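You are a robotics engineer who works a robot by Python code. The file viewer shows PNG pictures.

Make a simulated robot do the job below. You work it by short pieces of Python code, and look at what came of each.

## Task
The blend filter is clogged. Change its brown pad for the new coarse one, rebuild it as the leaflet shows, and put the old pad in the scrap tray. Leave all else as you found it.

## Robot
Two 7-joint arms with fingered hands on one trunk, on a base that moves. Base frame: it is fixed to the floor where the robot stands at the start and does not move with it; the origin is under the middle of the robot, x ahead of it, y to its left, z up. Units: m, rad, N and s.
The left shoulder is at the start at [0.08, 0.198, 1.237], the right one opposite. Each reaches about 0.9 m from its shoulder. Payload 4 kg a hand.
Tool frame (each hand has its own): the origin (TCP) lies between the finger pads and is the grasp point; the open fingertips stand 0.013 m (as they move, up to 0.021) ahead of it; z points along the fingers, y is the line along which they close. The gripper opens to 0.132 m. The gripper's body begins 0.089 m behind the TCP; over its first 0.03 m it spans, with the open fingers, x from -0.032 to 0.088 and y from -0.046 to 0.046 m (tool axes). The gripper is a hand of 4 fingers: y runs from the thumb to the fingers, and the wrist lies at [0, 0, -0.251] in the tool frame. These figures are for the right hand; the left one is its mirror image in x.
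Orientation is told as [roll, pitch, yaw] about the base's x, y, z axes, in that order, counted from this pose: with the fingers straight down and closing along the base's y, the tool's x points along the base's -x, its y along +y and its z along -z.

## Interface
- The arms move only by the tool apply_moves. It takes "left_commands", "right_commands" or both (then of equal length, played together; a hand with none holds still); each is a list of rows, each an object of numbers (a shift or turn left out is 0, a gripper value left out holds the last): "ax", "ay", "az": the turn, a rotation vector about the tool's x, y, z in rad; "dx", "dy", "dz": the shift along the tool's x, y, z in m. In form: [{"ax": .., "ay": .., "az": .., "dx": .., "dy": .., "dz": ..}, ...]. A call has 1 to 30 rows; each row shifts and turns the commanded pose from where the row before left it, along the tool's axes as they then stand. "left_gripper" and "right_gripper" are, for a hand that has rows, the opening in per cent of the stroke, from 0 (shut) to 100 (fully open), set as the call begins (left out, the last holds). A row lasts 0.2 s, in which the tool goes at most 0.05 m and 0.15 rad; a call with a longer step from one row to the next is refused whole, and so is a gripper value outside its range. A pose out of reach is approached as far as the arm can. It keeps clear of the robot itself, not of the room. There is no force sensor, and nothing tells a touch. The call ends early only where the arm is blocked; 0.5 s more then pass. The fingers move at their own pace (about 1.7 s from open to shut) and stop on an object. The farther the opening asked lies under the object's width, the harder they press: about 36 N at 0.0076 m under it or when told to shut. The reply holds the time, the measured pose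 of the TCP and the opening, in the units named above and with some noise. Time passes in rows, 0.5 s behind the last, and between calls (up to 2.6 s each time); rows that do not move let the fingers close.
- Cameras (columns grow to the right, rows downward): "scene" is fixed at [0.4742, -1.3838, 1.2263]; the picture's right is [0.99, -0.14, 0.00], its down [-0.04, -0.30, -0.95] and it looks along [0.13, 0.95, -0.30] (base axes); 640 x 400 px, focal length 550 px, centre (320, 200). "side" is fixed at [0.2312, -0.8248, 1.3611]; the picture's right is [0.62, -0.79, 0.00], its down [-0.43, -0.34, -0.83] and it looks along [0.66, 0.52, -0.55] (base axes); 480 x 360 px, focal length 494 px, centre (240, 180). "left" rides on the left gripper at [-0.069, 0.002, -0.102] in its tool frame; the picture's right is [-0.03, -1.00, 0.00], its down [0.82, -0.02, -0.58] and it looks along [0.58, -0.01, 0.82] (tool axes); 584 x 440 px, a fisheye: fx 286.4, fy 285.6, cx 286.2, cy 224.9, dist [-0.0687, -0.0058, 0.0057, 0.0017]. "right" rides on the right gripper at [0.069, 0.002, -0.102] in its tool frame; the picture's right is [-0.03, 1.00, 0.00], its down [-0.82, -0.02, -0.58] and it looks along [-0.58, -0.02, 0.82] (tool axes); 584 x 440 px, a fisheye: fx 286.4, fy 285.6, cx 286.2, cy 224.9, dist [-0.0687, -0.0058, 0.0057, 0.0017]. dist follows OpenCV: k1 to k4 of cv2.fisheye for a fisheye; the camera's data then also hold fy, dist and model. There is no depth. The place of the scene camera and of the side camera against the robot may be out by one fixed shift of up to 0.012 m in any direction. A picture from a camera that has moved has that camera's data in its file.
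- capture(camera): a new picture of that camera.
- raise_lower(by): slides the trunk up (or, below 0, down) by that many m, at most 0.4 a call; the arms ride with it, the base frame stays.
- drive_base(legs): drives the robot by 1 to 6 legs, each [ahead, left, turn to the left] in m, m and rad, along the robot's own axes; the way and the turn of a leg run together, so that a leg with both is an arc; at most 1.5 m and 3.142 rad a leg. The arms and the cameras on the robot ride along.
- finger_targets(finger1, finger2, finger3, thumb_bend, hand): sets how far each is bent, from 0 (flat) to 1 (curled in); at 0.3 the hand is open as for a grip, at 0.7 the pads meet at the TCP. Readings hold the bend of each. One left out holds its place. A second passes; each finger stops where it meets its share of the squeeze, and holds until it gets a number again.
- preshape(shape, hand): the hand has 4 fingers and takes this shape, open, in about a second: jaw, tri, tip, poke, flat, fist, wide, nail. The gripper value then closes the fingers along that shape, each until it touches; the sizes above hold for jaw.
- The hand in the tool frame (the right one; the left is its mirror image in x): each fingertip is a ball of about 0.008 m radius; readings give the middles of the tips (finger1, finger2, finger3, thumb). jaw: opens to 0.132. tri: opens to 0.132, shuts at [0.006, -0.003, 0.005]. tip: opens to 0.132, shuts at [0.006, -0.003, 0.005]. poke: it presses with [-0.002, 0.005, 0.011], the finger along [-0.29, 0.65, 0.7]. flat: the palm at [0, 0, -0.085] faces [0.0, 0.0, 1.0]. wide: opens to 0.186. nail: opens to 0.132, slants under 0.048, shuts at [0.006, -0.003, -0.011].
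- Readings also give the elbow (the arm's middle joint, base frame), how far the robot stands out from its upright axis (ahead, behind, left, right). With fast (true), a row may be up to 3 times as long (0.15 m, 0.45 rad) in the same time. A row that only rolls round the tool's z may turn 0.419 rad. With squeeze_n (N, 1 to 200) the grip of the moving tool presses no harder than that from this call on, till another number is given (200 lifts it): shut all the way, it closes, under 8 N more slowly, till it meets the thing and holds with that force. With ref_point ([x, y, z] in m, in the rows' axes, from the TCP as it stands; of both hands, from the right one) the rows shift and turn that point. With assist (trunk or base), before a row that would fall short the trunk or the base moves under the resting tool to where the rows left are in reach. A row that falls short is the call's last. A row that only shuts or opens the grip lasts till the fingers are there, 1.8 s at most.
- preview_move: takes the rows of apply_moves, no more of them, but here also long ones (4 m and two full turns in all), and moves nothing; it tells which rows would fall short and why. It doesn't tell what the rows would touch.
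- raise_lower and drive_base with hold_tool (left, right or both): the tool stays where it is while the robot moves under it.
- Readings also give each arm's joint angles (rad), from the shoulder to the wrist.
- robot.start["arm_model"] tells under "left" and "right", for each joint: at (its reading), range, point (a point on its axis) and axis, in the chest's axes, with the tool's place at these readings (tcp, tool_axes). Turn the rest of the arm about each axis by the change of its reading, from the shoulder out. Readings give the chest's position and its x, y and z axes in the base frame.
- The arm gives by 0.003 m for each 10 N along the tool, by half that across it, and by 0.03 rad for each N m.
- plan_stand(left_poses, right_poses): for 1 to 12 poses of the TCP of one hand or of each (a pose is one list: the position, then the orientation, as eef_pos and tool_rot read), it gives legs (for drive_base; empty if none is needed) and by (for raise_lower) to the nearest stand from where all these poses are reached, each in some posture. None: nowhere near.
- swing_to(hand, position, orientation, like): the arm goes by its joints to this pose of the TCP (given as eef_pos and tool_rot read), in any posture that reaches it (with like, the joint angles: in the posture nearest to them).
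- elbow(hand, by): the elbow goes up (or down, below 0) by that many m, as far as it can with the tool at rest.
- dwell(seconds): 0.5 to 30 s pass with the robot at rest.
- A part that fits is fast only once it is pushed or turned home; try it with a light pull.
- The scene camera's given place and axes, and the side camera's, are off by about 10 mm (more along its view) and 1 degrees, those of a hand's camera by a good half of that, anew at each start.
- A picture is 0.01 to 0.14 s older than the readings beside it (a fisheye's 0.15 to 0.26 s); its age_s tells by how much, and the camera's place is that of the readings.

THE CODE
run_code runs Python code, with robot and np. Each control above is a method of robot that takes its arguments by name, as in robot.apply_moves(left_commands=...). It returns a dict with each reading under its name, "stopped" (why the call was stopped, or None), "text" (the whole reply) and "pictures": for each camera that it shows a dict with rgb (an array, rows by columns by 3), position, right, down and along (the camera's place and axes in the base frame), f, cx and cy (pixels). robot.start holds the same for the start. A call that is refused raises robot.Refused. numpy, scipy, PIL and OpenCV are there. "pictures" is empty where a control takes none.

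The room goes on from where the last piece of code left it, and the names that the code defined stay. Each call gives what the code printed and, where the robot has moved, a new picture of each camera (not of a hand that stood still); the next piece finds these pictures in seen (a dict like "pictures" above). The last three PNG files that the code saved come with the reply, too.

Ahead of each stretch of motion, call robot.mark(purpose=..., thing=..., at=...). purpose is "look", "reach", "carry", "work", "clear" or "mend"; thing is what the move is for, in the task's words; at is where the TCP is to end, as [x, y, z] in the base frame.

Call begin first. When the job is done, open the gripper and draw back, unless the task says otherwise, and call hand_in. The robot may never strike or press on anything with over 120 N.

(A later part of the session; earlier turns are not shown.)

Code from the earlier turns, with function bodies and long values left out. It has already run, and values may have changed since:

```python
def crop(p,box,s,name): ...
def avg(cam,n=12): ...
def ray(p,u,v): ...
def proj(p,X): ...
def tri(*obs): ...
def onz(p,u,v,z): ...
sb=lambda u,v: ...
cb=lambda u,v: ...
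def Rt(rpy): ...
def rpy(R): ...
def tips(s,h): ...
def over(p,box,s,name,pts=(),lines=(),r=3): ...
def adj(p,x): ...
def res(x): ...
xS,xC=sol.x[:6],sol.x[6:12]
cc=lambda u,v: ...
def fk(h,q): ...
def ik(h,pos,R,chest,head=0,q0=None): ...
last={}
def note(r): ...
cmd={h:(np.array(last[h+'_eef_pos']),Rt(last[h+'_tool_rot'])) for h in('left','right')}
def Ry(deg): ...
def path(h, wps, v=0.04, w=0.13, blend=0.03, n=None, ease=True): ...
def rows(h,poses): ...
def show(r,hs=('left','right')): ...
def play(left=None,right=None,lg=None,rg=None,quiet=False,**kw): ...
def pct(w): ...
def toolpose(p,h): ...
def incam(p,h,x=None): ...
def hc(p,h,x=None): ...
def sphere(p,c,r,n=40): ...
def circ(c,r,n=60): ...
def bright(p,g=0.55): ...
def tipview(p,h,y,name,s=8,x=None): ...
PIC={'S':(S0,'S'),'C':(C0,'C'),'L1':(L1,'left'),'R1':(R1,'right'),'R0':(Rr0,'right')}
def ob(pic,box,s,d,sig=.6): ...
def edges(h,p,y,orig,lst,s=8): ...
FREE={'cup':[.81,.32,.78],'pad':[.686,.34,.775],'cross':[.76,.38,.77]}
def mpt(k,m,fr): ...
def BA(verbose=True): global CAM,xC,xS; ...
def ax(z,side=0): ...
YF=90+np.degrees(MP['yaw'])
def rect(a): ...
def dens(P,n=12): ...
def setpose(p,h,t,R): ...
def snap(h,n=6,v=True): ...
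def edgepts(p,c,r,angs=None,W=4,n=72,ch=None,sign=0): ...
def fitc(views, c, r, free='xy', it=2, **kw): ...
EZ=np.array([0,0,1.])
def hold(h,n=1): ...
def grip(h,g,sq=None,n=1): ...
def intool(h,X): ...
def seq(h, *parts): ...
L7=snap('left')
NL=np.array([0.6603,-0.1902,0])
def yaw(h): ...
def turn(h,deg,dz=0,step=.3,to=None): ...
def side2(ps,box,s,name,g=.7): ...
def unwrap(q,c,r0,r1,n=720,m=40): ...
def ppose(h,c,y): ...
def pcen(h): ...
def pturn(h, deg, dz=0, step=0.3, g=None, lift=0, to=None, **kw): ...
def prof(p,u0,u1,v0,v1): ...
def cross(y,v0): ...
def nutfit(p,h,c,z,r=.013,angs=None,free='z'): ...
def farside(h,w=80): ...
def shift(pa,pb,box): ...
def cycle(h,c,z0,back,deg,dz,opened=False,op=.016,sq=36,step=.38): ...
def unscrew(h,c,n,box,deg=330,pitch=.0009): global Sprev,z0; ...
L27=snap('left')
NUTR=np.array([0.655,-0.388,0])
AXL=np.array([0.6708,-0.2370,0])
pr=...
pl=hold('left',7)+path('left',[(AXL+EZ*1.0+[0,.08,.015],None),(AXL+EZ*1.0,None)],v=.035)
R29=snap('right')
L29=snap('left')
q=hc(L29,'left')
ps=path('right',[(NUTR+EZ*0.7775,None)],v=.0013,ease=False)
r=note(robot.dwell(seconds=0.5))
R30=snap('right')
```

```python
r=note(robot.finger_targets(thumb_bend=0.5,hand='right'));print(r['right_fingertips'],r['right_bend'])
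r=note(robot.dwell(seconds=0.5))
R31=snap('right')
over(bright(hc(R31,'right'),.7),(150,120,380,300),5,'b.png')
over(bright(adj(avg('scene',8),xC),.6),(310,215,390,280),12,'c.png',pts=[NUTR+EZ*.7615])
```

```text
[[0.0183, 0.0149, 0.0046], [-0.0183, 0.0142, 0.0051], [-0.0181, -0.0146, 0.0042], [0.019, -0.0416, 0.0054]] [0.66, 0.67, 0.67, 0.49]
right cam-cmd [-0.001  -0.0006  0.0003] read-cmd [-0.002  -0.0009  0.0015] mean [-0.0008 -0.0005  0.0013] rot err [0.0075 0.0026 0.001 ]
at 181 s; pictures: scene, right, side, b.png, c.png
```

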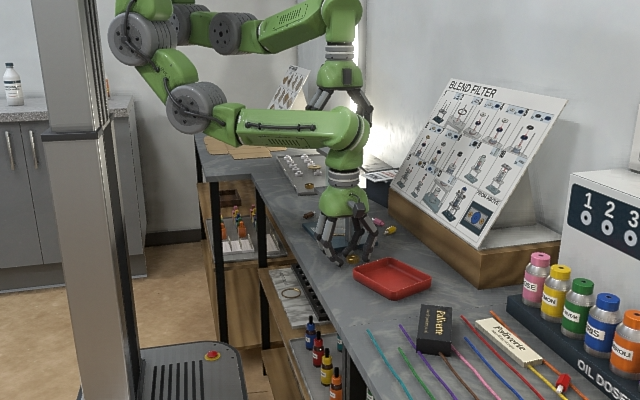

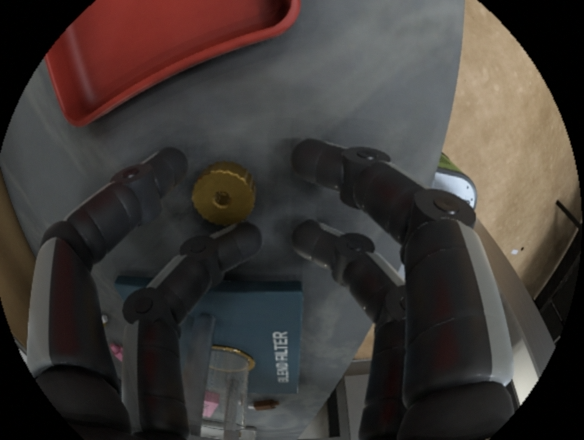

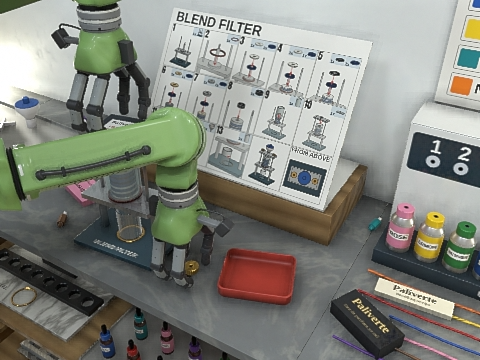

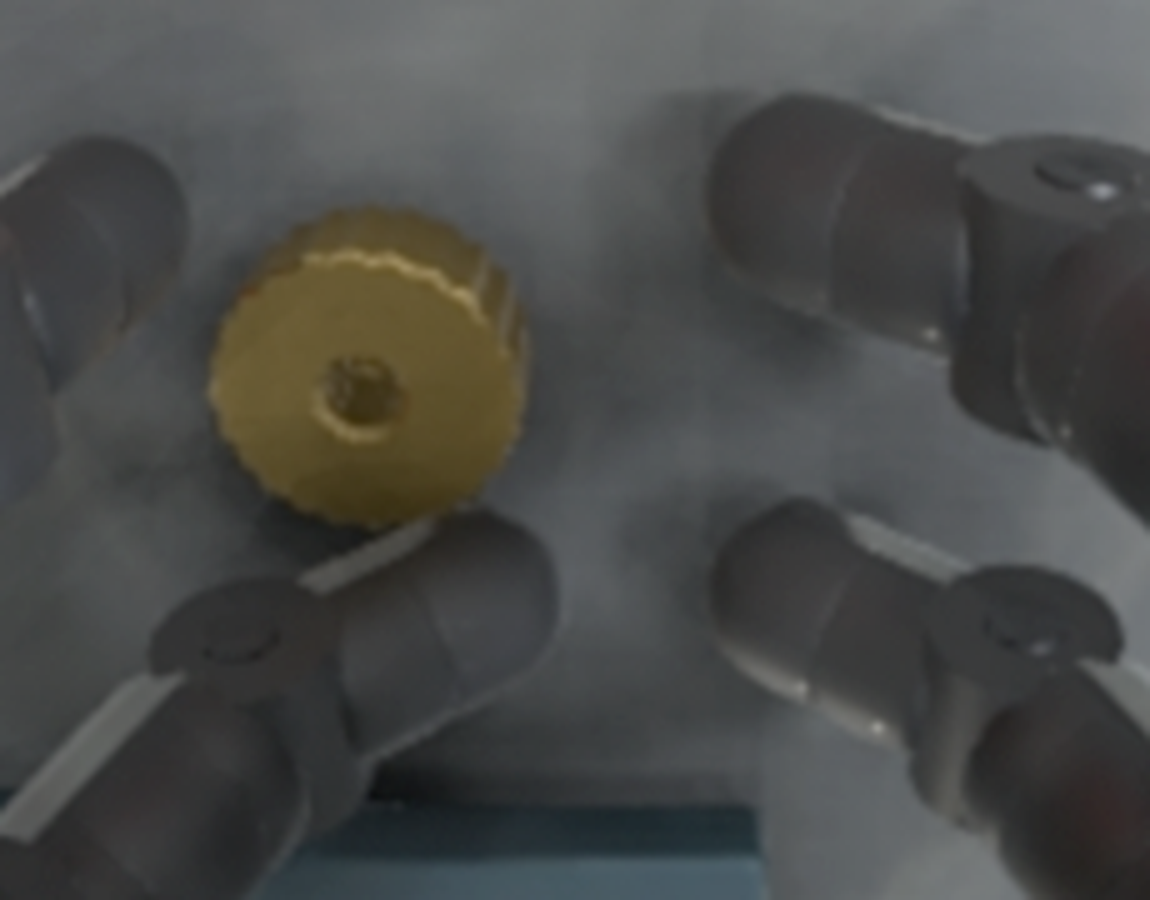

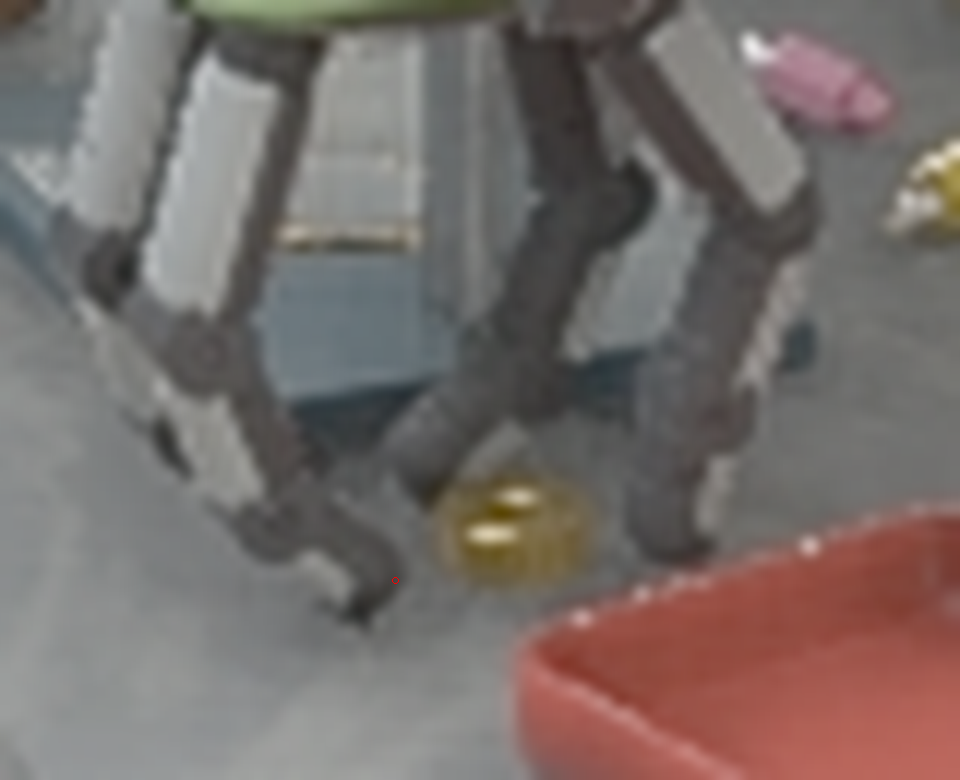

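```python
q=hc(R31,'right');c0=onz(q,222.3,198.5,.773);xr=fitc([(q,np.arange(0,200,4.))],c0,.013,'xyz',ch=[1,0,-1],sign=-1);print(intool('right',xr))
NUTR=xr[:3]*[1,1,0];ZNR=xr[2]
q=hc(L29,'left')
side2([L29],(255,70,315,130),12,'a.png',1);side2([L29],(250,215,310,275),12,'b.png',1)
cs={k:onz(q,190+u/4-.5,40+v/4-.5,z) for k,(u,v,z) in {'FL':(141,121,.957),'BL':(620,131,.957),'FR':(185,879,.957),'BR':(535,886,.957),'collar':(364,586,.9688),'holeL':(377,220,.957),'holeR':(357,819,.957)}.items()}
for k,v in cs.items(): print(k,v)
print(np.linalg.norm(cs['FL']-cs['BL']),np.linalg.norm(cs['FR']-cs['BR']),np.linalg.norm(cs['FL']-cs['FR']),np.linalg.norm(cs['holeL']-cs['holeR']),(cs['FL']+cs['BL']+cs['FR']+cs['BR'])/4)
d=cs['holeL']-cs['holeR'];print(np.degrees(np.arctan2(d[1],d[0])))
```

```text
fit [ 0.6762 -0.3855  0.7722  0.013 ] n 50 med 0.1
[ 0.0022 -0.0212  0.0053]
FL [ 0.6283 -0.1837  0.957 ]
BL [ 0.6862 -0.1707  0.957 ]
FR [ 0.6544 -0.3043  0.957 ]
BR [ 0.7129 -0.2912  0.957 ]
collar [ 0.6699 -0.2365  0.9688]
holeL [ 0.6603 -0.191   0.957 ]
holeR [ 0.6799 -0.284   0.957 ]
0.05936186435430519 0.05996259937405787 0.12343048818889311 0.09504275264060814 [ 0.6705 -0.2375  0.957 ]
101.94489518517852
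at 181 s; pictures: a.png, b.png
```

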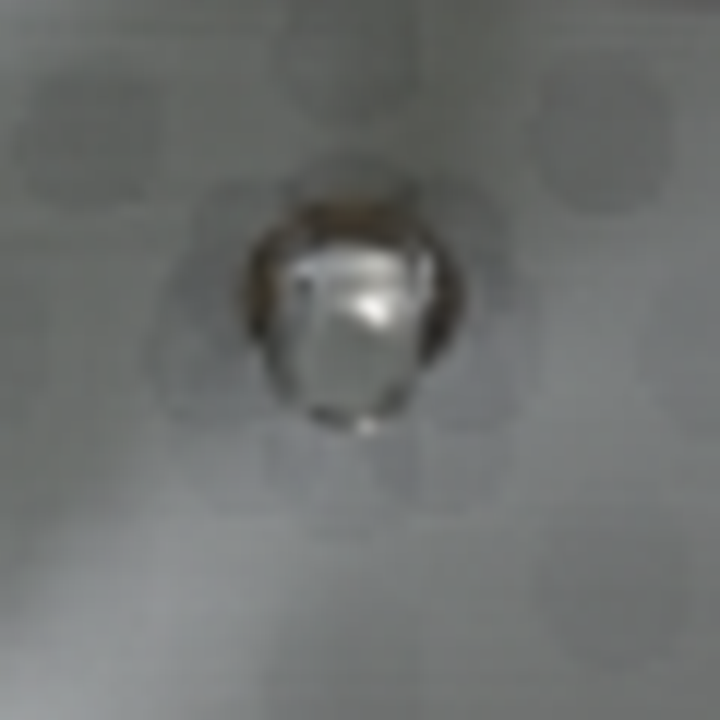

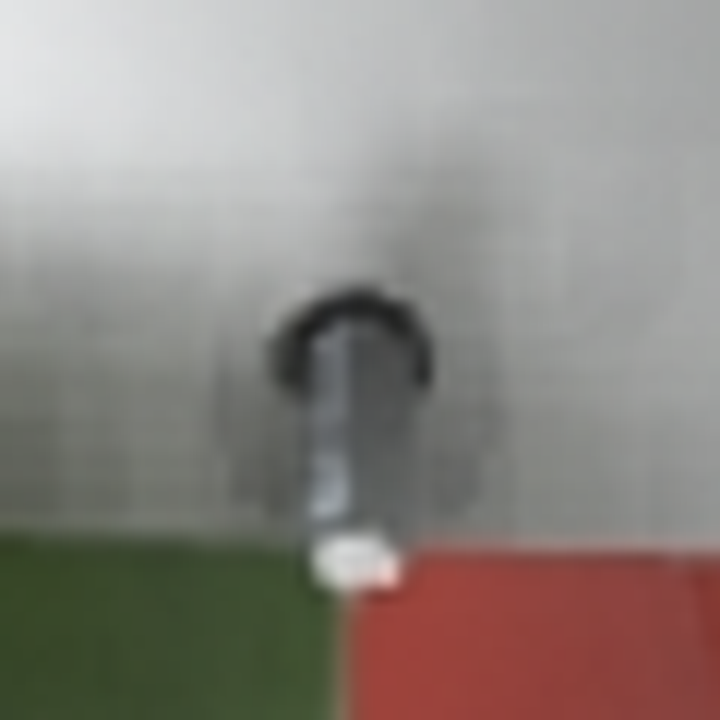

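```python
AXL=np.array([0.6703,-0.2377,0]);YP=102.3
robot.mark(purpose='reach',thing='top plate',at=(AXL+EZ*0.9555).tolist())
WATCH=np.array([0.695,-0.405,0.96])
r=play(right=path('right',[(cmd['right'][0]+EZ*.07,None),(WATCH,None)],v=.035),left=path('left',[(AXL+EZ*.9555,Ry(YP))],v=.012))
r=play(left=hold('left',1),right=hold('right',1),lg=0,rg=pct(.06),squeeze_n=25);print(r['left_fingertips'])
r=note(robot.dwell(seconds=0.5));print(r['left_fingertips'],r['left_grip_width'])
L32=snap('left');R32=snap('right')
over(bright(hc(R32,'right'),.7),(190,230,380,440),5,'a.png')
over(bright(hc(L32,'left'),.8),(160,60,410,330),4,'b.png')
```

```text
t 183.2 stopped None chest [0.2109, -0.0405, 1.3542]
  left [0.6694, -0.2383, 0.9559] [0.002, 0.003, 1.785] w 0.0791 cmd [ 0.6703 -0.2377  0.9555] q [-0.89, 0.602, 0.532, 0.656, 2.34, 2.243, 0.202]
  right [0.6937, -0.4043, 0.9613] [0.0, -0.008, 1.79] w 0.0403 cmd [ 0.695 -0.405  0.96 ] q [0.532, -0.188, 1.19, 0.967, 2.089, 2.594, -1.71]
t 185.2 stopped None chest [0.2112, -0.0406, 1.3542]
  left [0.6694, -0.2389, 0.956] [0.002, 0.001, 1.785] w 0.0541 cmd [ 0.6703 -0.2377  0.9555] q [-0.89, 0.6, 0.534, 0.656, 2.34, 2.241, 0.204]
  right [0.6936, -0.4044, 0.9608] [0.0, -0.008, 1.79] w 0.0599 cmd [ 0.695 -0.405  0.96 ] q [0.532, -0.19, 1.19, 0.969, 2.089, 2.592, -1.71]
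[[-0.0168, 0.0348, 0.005], [0.0182, 0.0352, 0.0049], [0.0179, -0.0352, 0.0054], [-0.019, -0.0348, 0.0056]]
[[-0.0168, 0.0348, 0.005], [0.0182, 0.0352, 0.0049], [0.0179, -0.0352, 0.0054], [-0.019, -0.0348, 0.0056]] 0.0541
left cam-cmd [0.0006 0.0006 0.0019] read-cmd [-0.0009 -0.0012  0.0006] mean [-0.0002 -0.0003  0.0014] rot err [-0.0019  0.0021 -0.0004]
right cam-cmd [-0.0009 -0.0021  0.0006] read-cmd [-0.0012  0.0006  0.0008] mean [-0.0008 -0.0005  0.0013] rot err [0.0073 0.0021 0.0017]
at 186 s; pictures: scene, right, left, side, a.png, b.png
```

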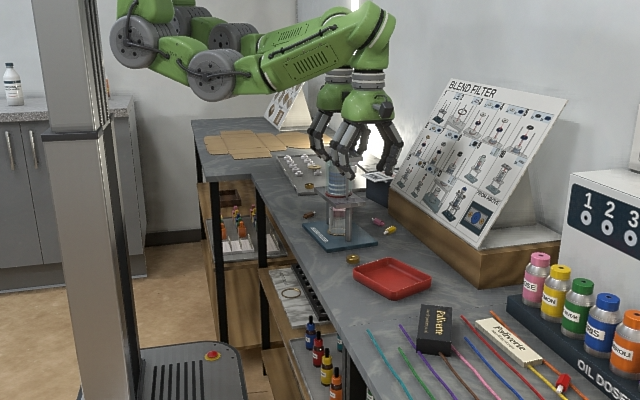

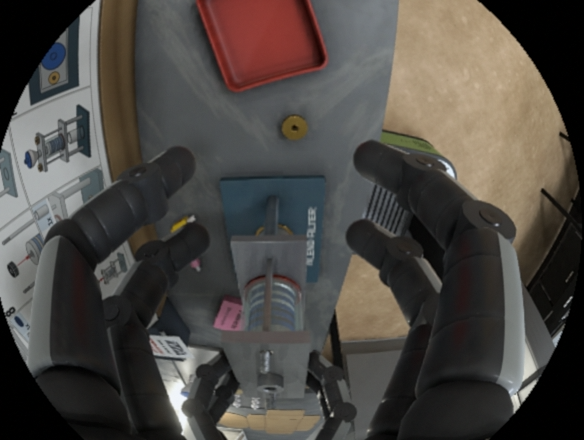

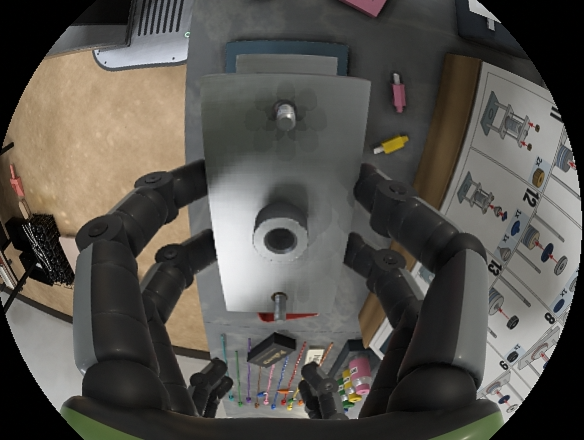

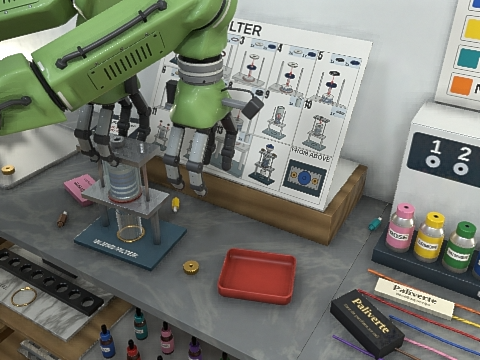

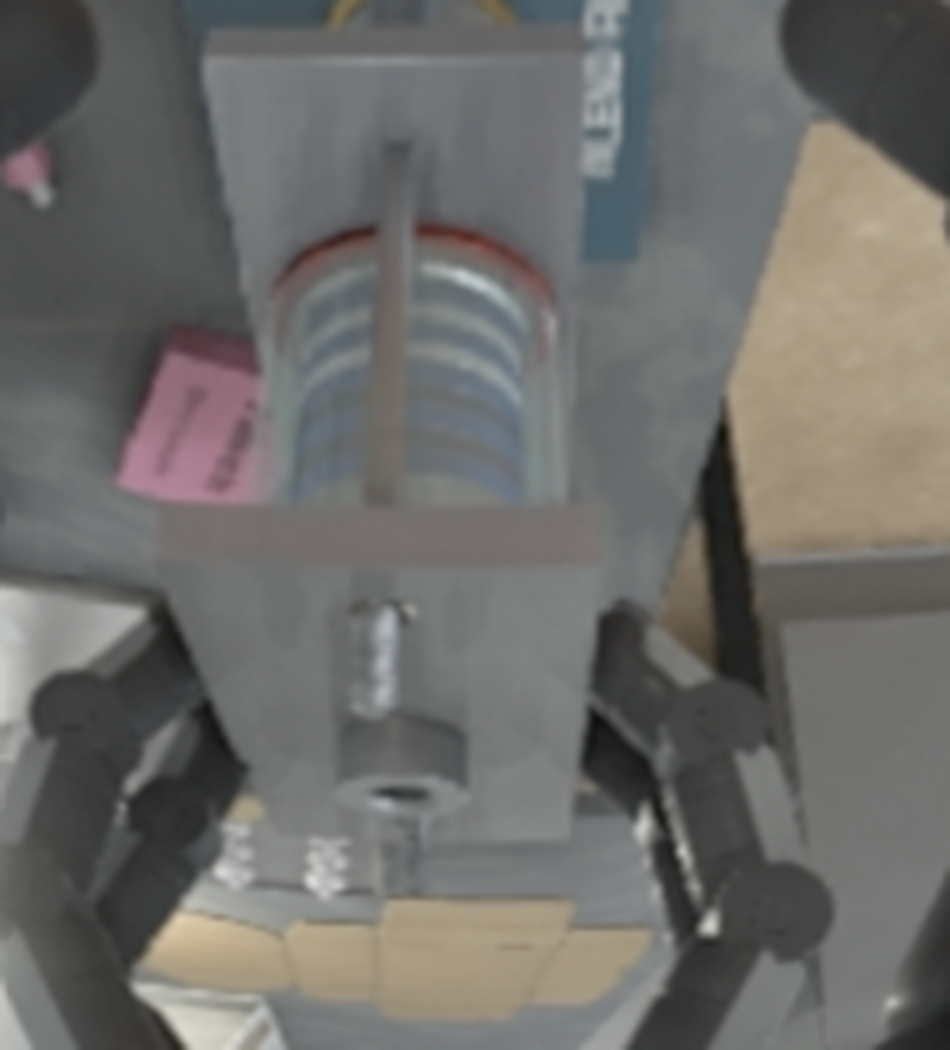

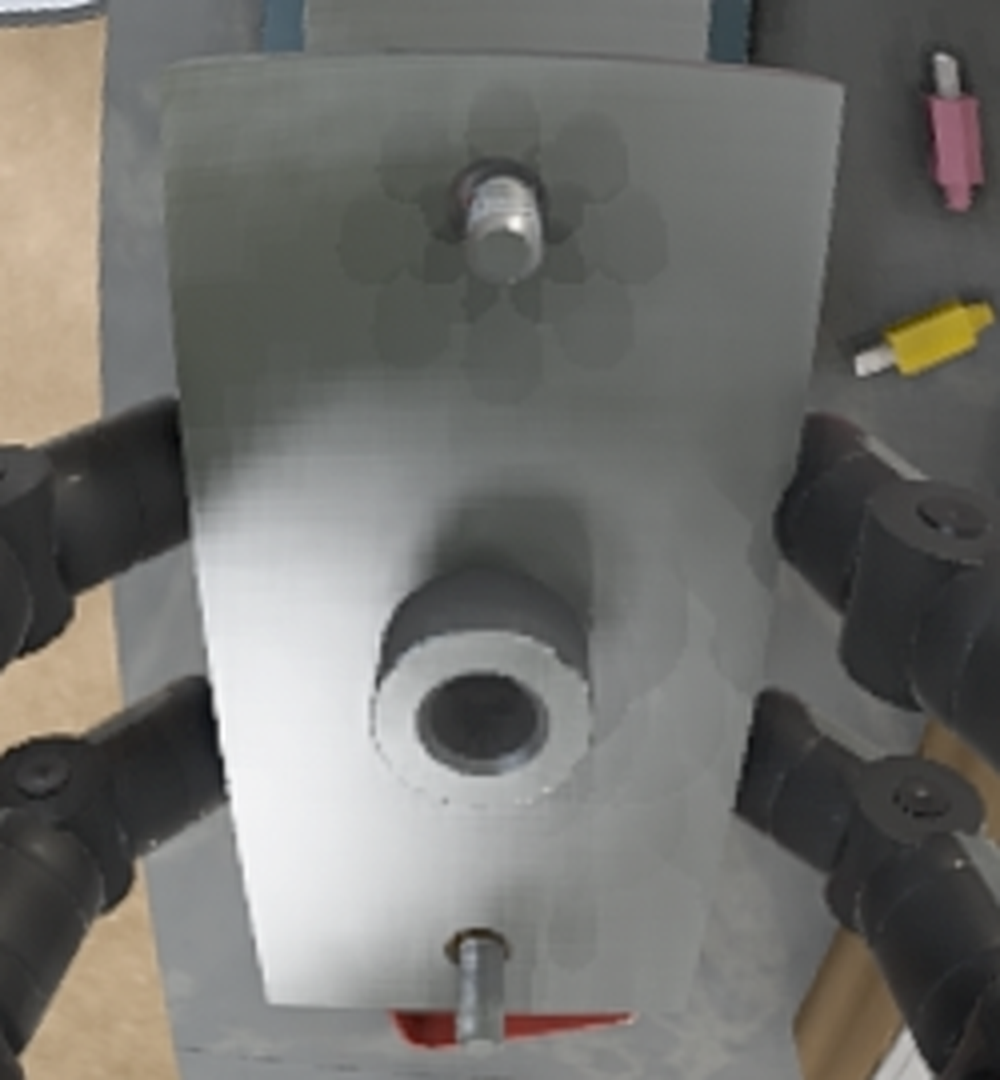

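```python
robot.mark(purpose='carry',thing='top plate',at=[0.80,0.18,0.78])
def settle(ps,n=2): return list(ps)+[ps[-1]]*n
r=play(left=settle(path('left',[(AXL+EZ*1.002,None)],v=.008)))
L33=snap('left');R33=snap('right')
over(bright(hc(R33,'right'),.7),(190,250,380,440),5,'a.png')
side2([L32,L33],(180,60,390,330),3.4,'b.png',.8)
over(bright(adj(avg('side',8),xS),.7),(60,90,180,220),8,'c.png',pts=[ax(z) for z in np.arange(.93,1.01,.01)])
```

```text
t 187.9 stopped None chest [0.2114, -0.0398, 1.3538]
  left [0.6702, -0.2396, 1.0045] [0.002, 0.003, 1.785] w 0.0541 cmd [ 0.6703 -0.2377  1.002 ] q [-0.89, 0.602, 0.656, 0.62, 2.238, 2.396, 0.099]
left cam-cmd [-0.0007 -0.0003  0.0027] read-cmd [-0.0001 -0.0019  0.0025] mean [-0.0002 -0.0005  0.0016] rot err [-0.0033  0.0013 -0.0004]
right cam-cmd [-0.0009 -0.002   0.0005] read-cmd [-0.0006 -0.0003  0.0002] mean [-0.0008 -0.0006  0.001 ] rot err [0.0073 0.0021 0.0017]
at 188 s; pictures: scene, left, side, a.png, b.png, c.png
```

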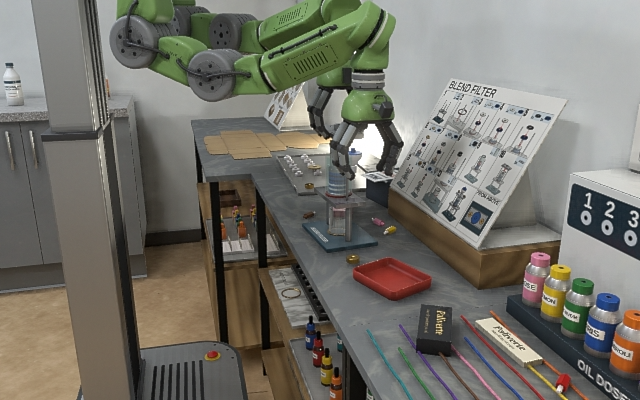

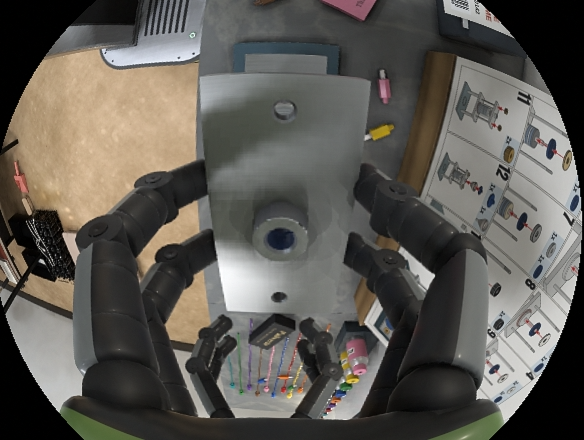

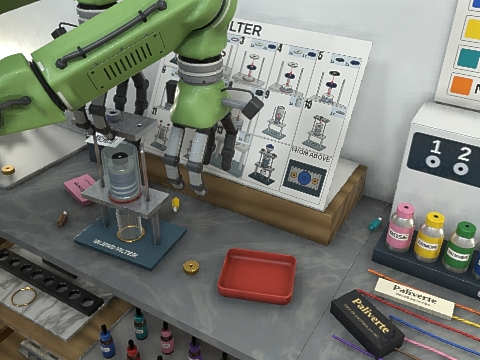

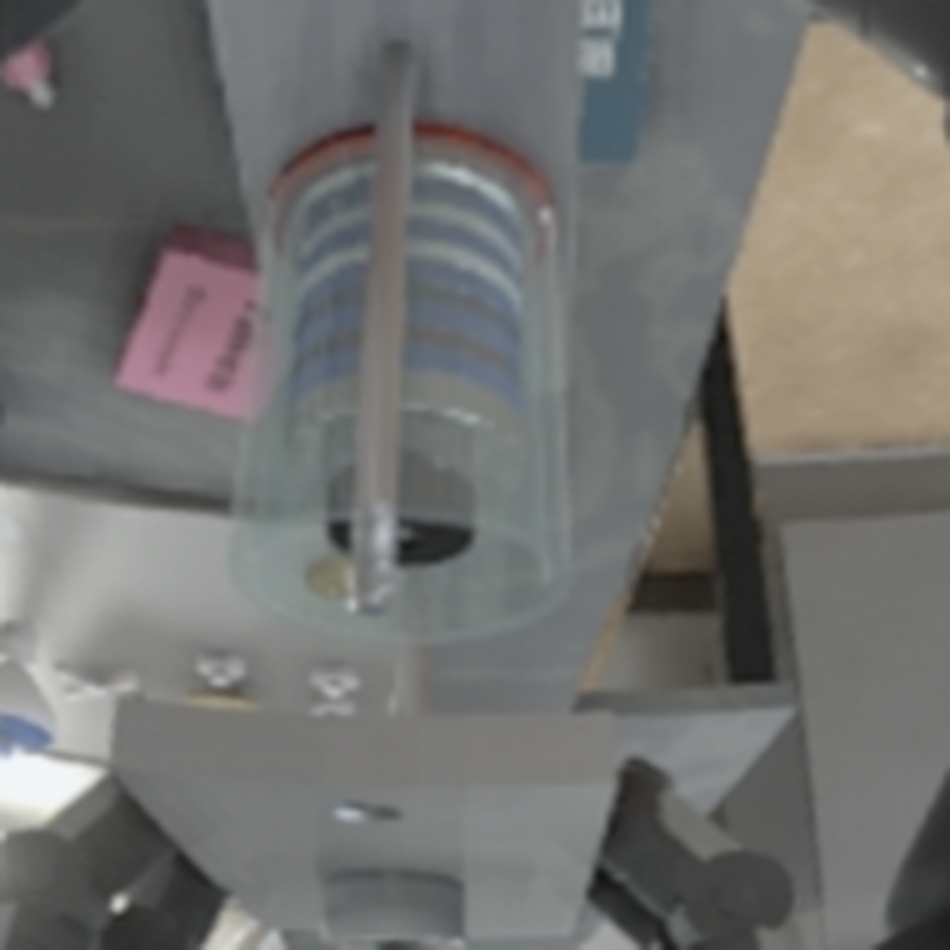

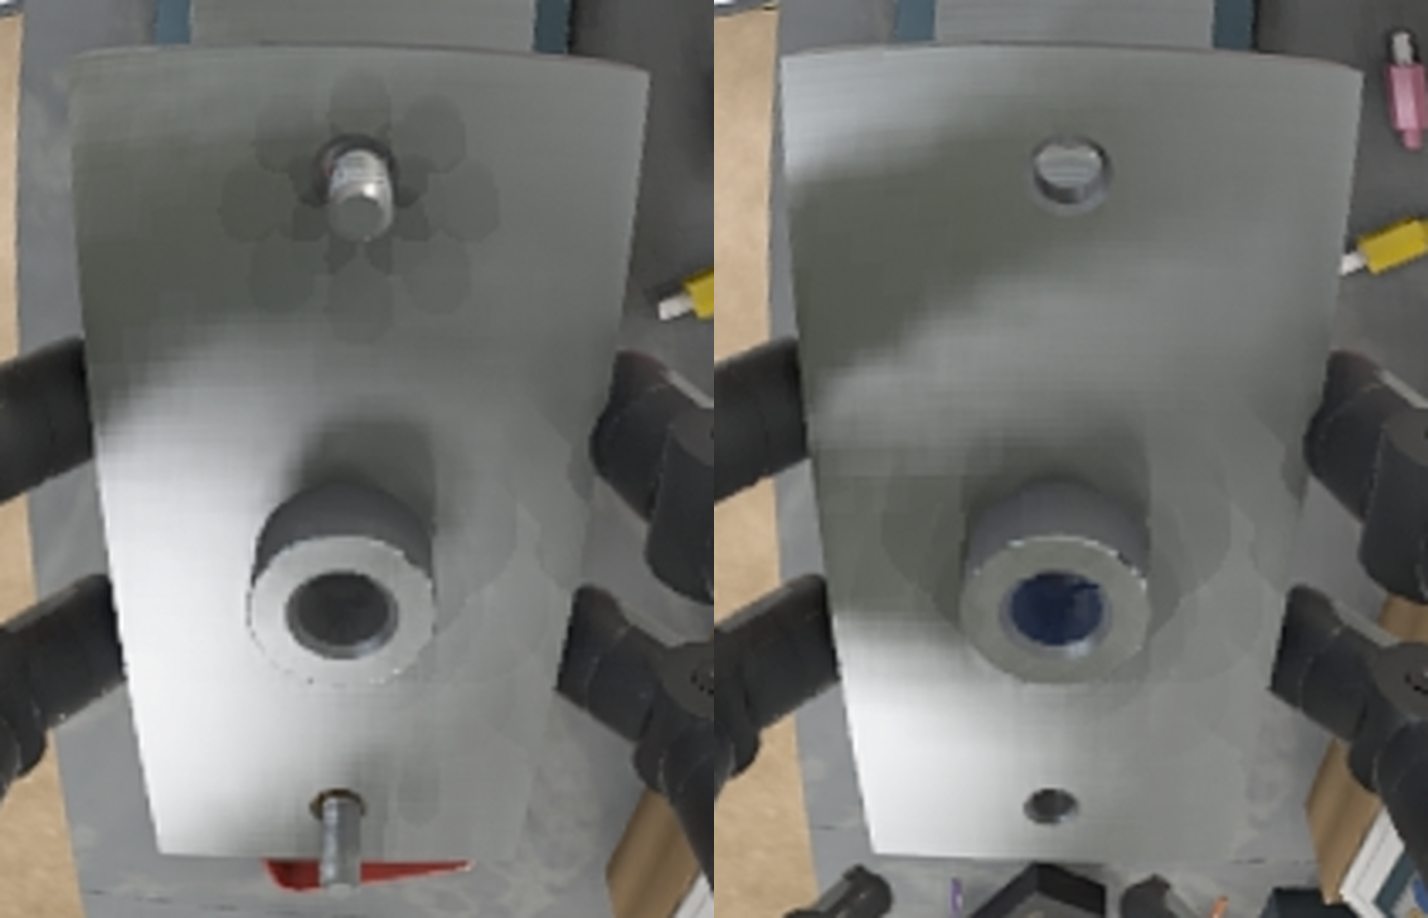

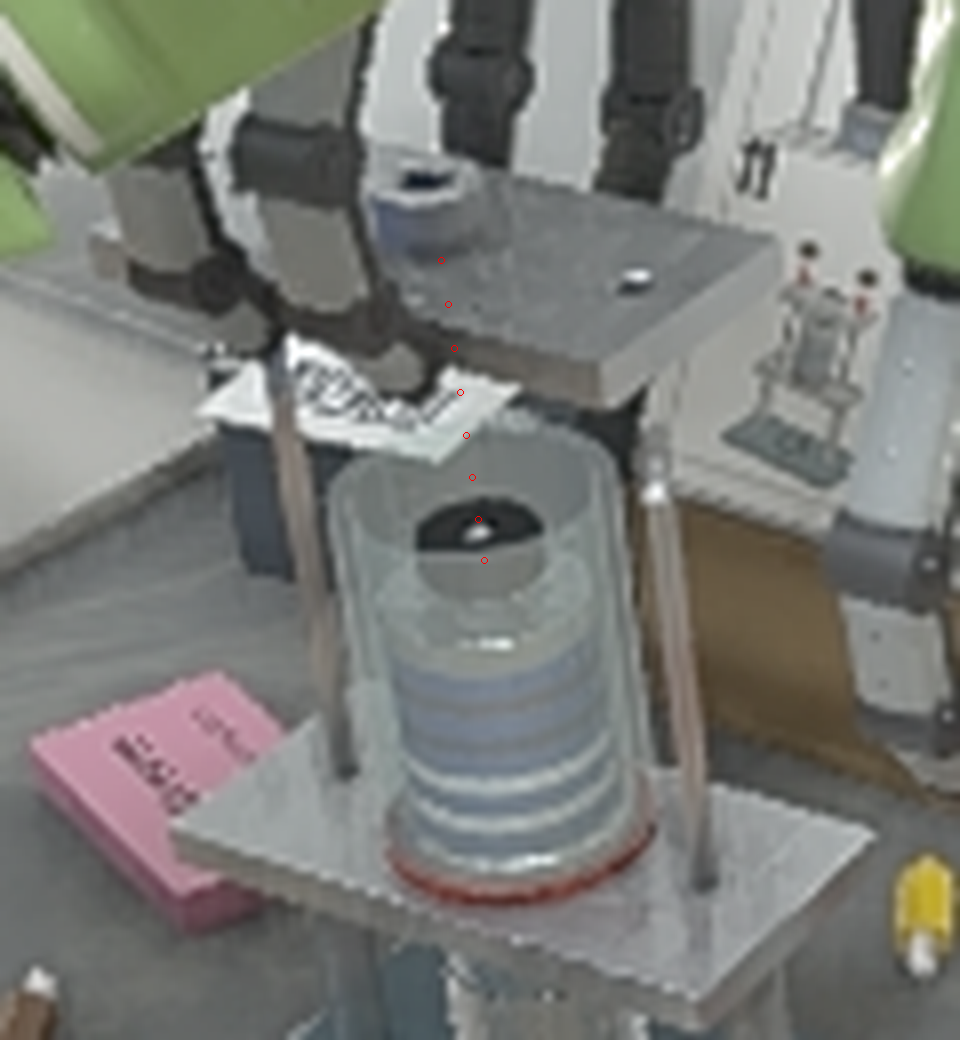

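```python
q7=hc(L7,'left');q27=hc(L27,'left');q1=hc(PIC['L1'][0],'left')
xp=fitc([(q7,np.arange(110,270,5.)),(q27,np.arange(20,170,5.)),(q1,None)],FREE['pad'],.0215,'xyzr',ch=[1,0,-1],sign=-1)
A=FREE['pegA'];B=FREE['pegB']
Ls=[circ(A,.004),circ(A-EZ*.009,.0115),circ(A-EZ*.018,.0115),circ(B,.004),circ(B-EZ*.009,.0115),circ(B-EZ*.018,.0115),circ(xp[:3],xp[3]),circ(xp[:3]-EZ*.003,xp[3])]
over(q7,(40,30,160,190),7,'a.png',lines=Ls);over(q27,(460,185,560,315),9,'b.png',lines=Ls)
```

```text
fit [0.6875 0.3431 0.7766 0.0214] n 134 med 0.35
at 188 s; pictures: a.png, b.png
```

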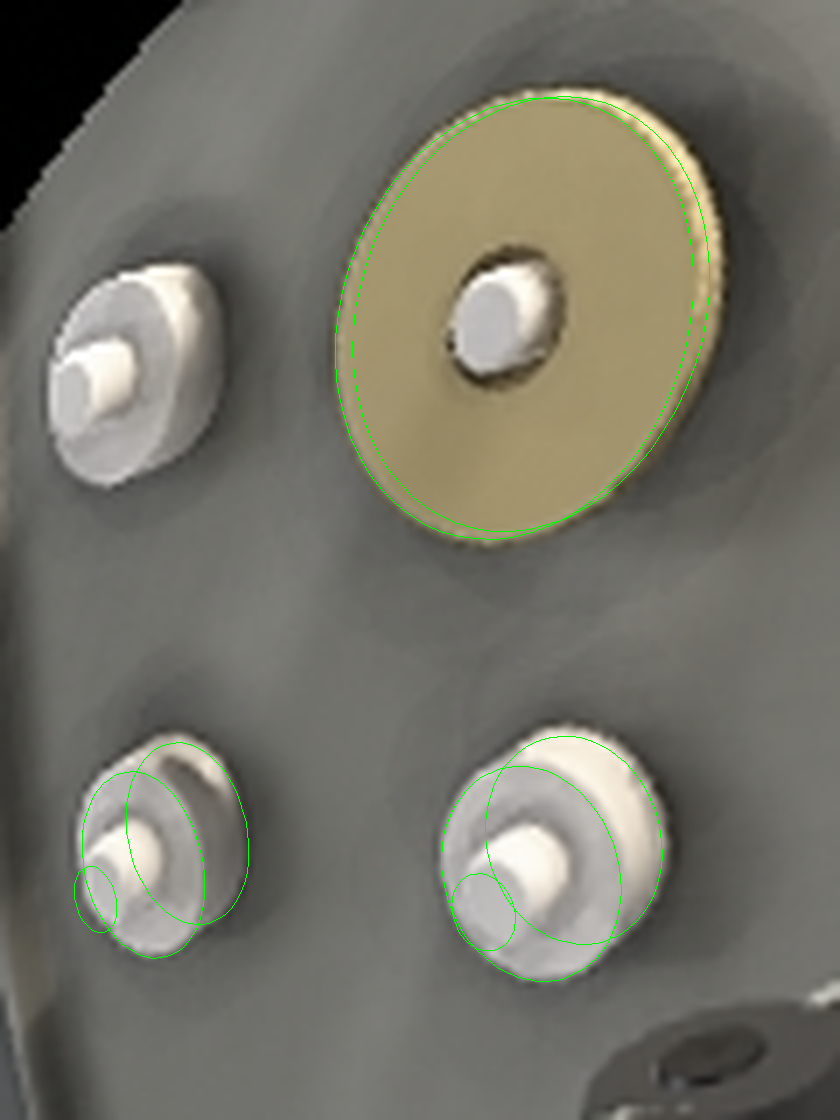

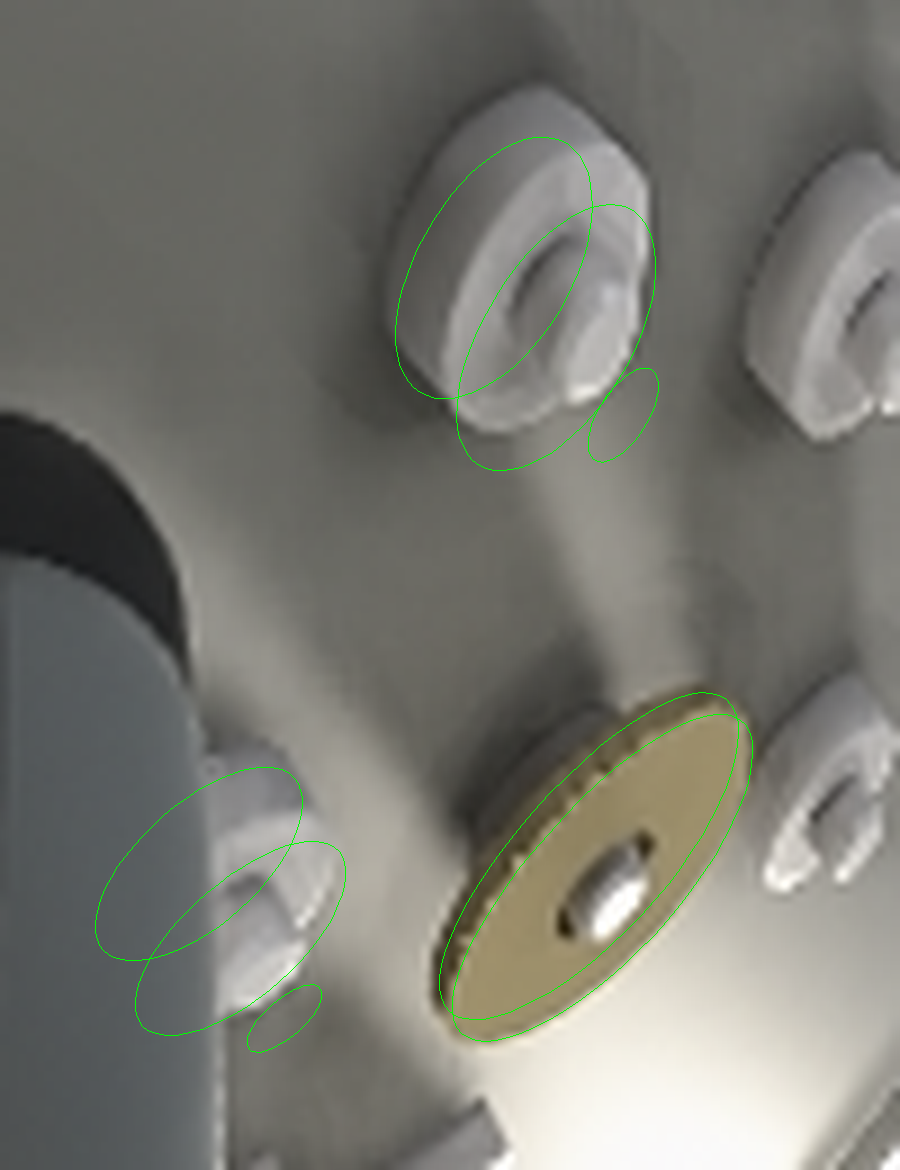

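```python
a7=lambda u,v:(q7,40+u/7-.5,30+v/7-.5);a27=lambda u,v:(q27,460+u/9-.5,185+v/9-.5);a1=lambda u,v:(q1,20+u/6-.5,20+v/6-.5)
A,e=tri(a7(486,905),a27(262,975),a1(759,688));print(A,e)
B,e=tri(a7(103,892),a27(600,342),a1(795,922));print(B,e)
Pp,e=tri(a7(483,325),a27(618,907),a1(570,712));print(Pp,e)
Ls=[]
for c in (A,B): Ls+=[circ(c,.0043),circ(c-EZ*.0075,.012),circ(c-EZ*.0175,.012)]
over(q7,(40,120,160,190),9,'a.png',lines=Ls);over(q27,(460,185,560,315),9,'b.png',lines=Ls)
```

```text
[0.692  0.2868 0.7804] [0.0006, 0.0016, 0.0016]
[0.6311 0.2818 0.7795] [0.001, 0.0012, 0.0015]
[0.6872 0.3434 0.7801] [0.0005, 0.0011, 0.0016]
at 188 s; pictures: a.png, b.png
```

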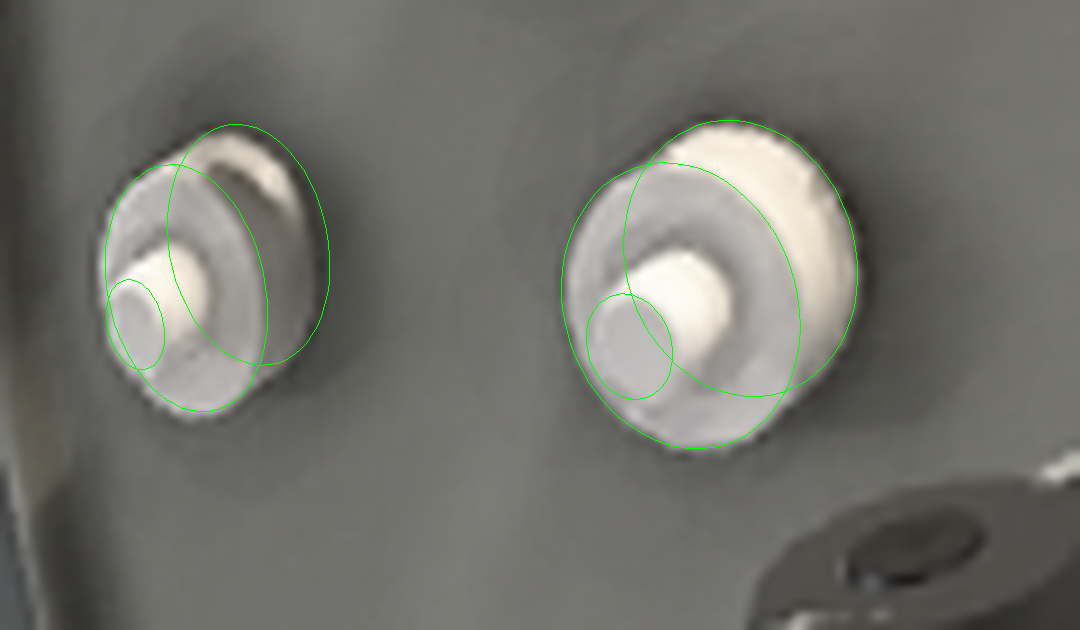

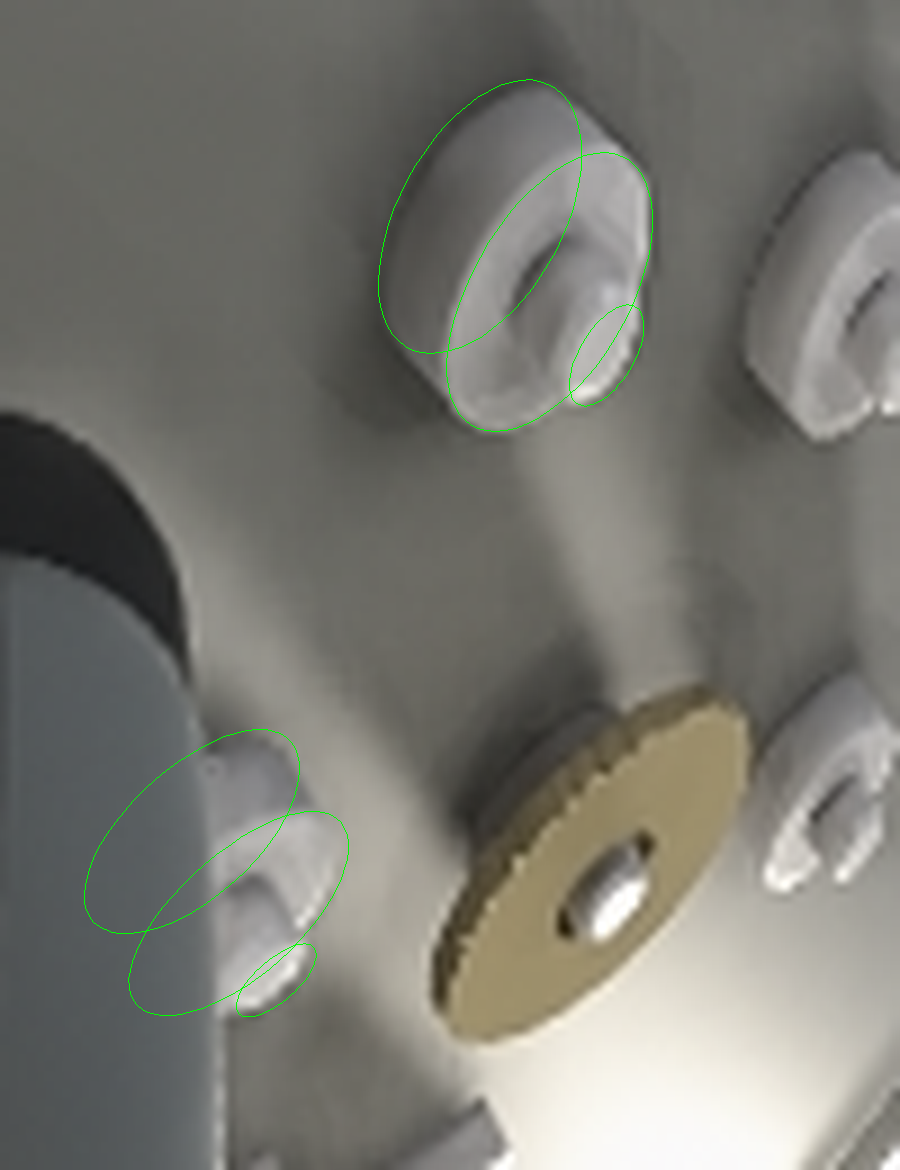

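```python
PEGA,PEGB,PADP=A.copy(),B.copy(),xp.copy();ZF=.7635
PLT=np.array([0.785,0.182,0])
ps=seq('left',([([0.69,-0.10,1.005],None),(PLT+EZ*0.89,None),(PLT+EZ*0.795,None)],dict(v=.04,blend=.07)),([(PLT+EZ*0.7785,None)],dict(v=.005,ease=False)))
print(len(ps),robot.preview_move(left_commands=rows('left',ps))['text'])
r=play(left=settle(ps));print(r['left_fingertips'])
L34=snap('left')
side2([L33,L34],(150,40,430,330),2.6,'b.png',.8)
over(bright(adj(avg('side',8),xS),.8),(20,100,100,180),12,'c.png')
```

```text
19 every row is in reach
left fingertips at the last pose, as now bent (base frame): [[0.747, 0.19, 0.774], [0.755, 0.155, 0.774], [0.823, 0.17, 0.774], [0.816, 0.206, 0.774]]
t 192.9 stopped None chest [0.2109, -0.0379, 1.354]
  left [0.7854, 0.1797, 0.7796] [0.002, 0.003, 1.785] w 0.0537 cmd [0.785  0.182  0.7785] q [-0.073, 0.445, 0.365, 0.613, 2.623, 1.705, -0.332]
[[-0.0168, 0.0348, 0.005], [0.0182, 0.0352, 0.0049], [0.0179, -0.0352, 0.0054], [-0.0193, -0.0341, 0.0048]]
left cam-cmd [-0.0003 -0.      0.0012] read-cmd [ 0.0004 -0.0023  0.0011] mean [-0.0002 -0.0006  0.0016] rot err [-0.0032  0.002  -0.0009]
at 193 s; pictures: scene, left, side, b.png, c.png
```

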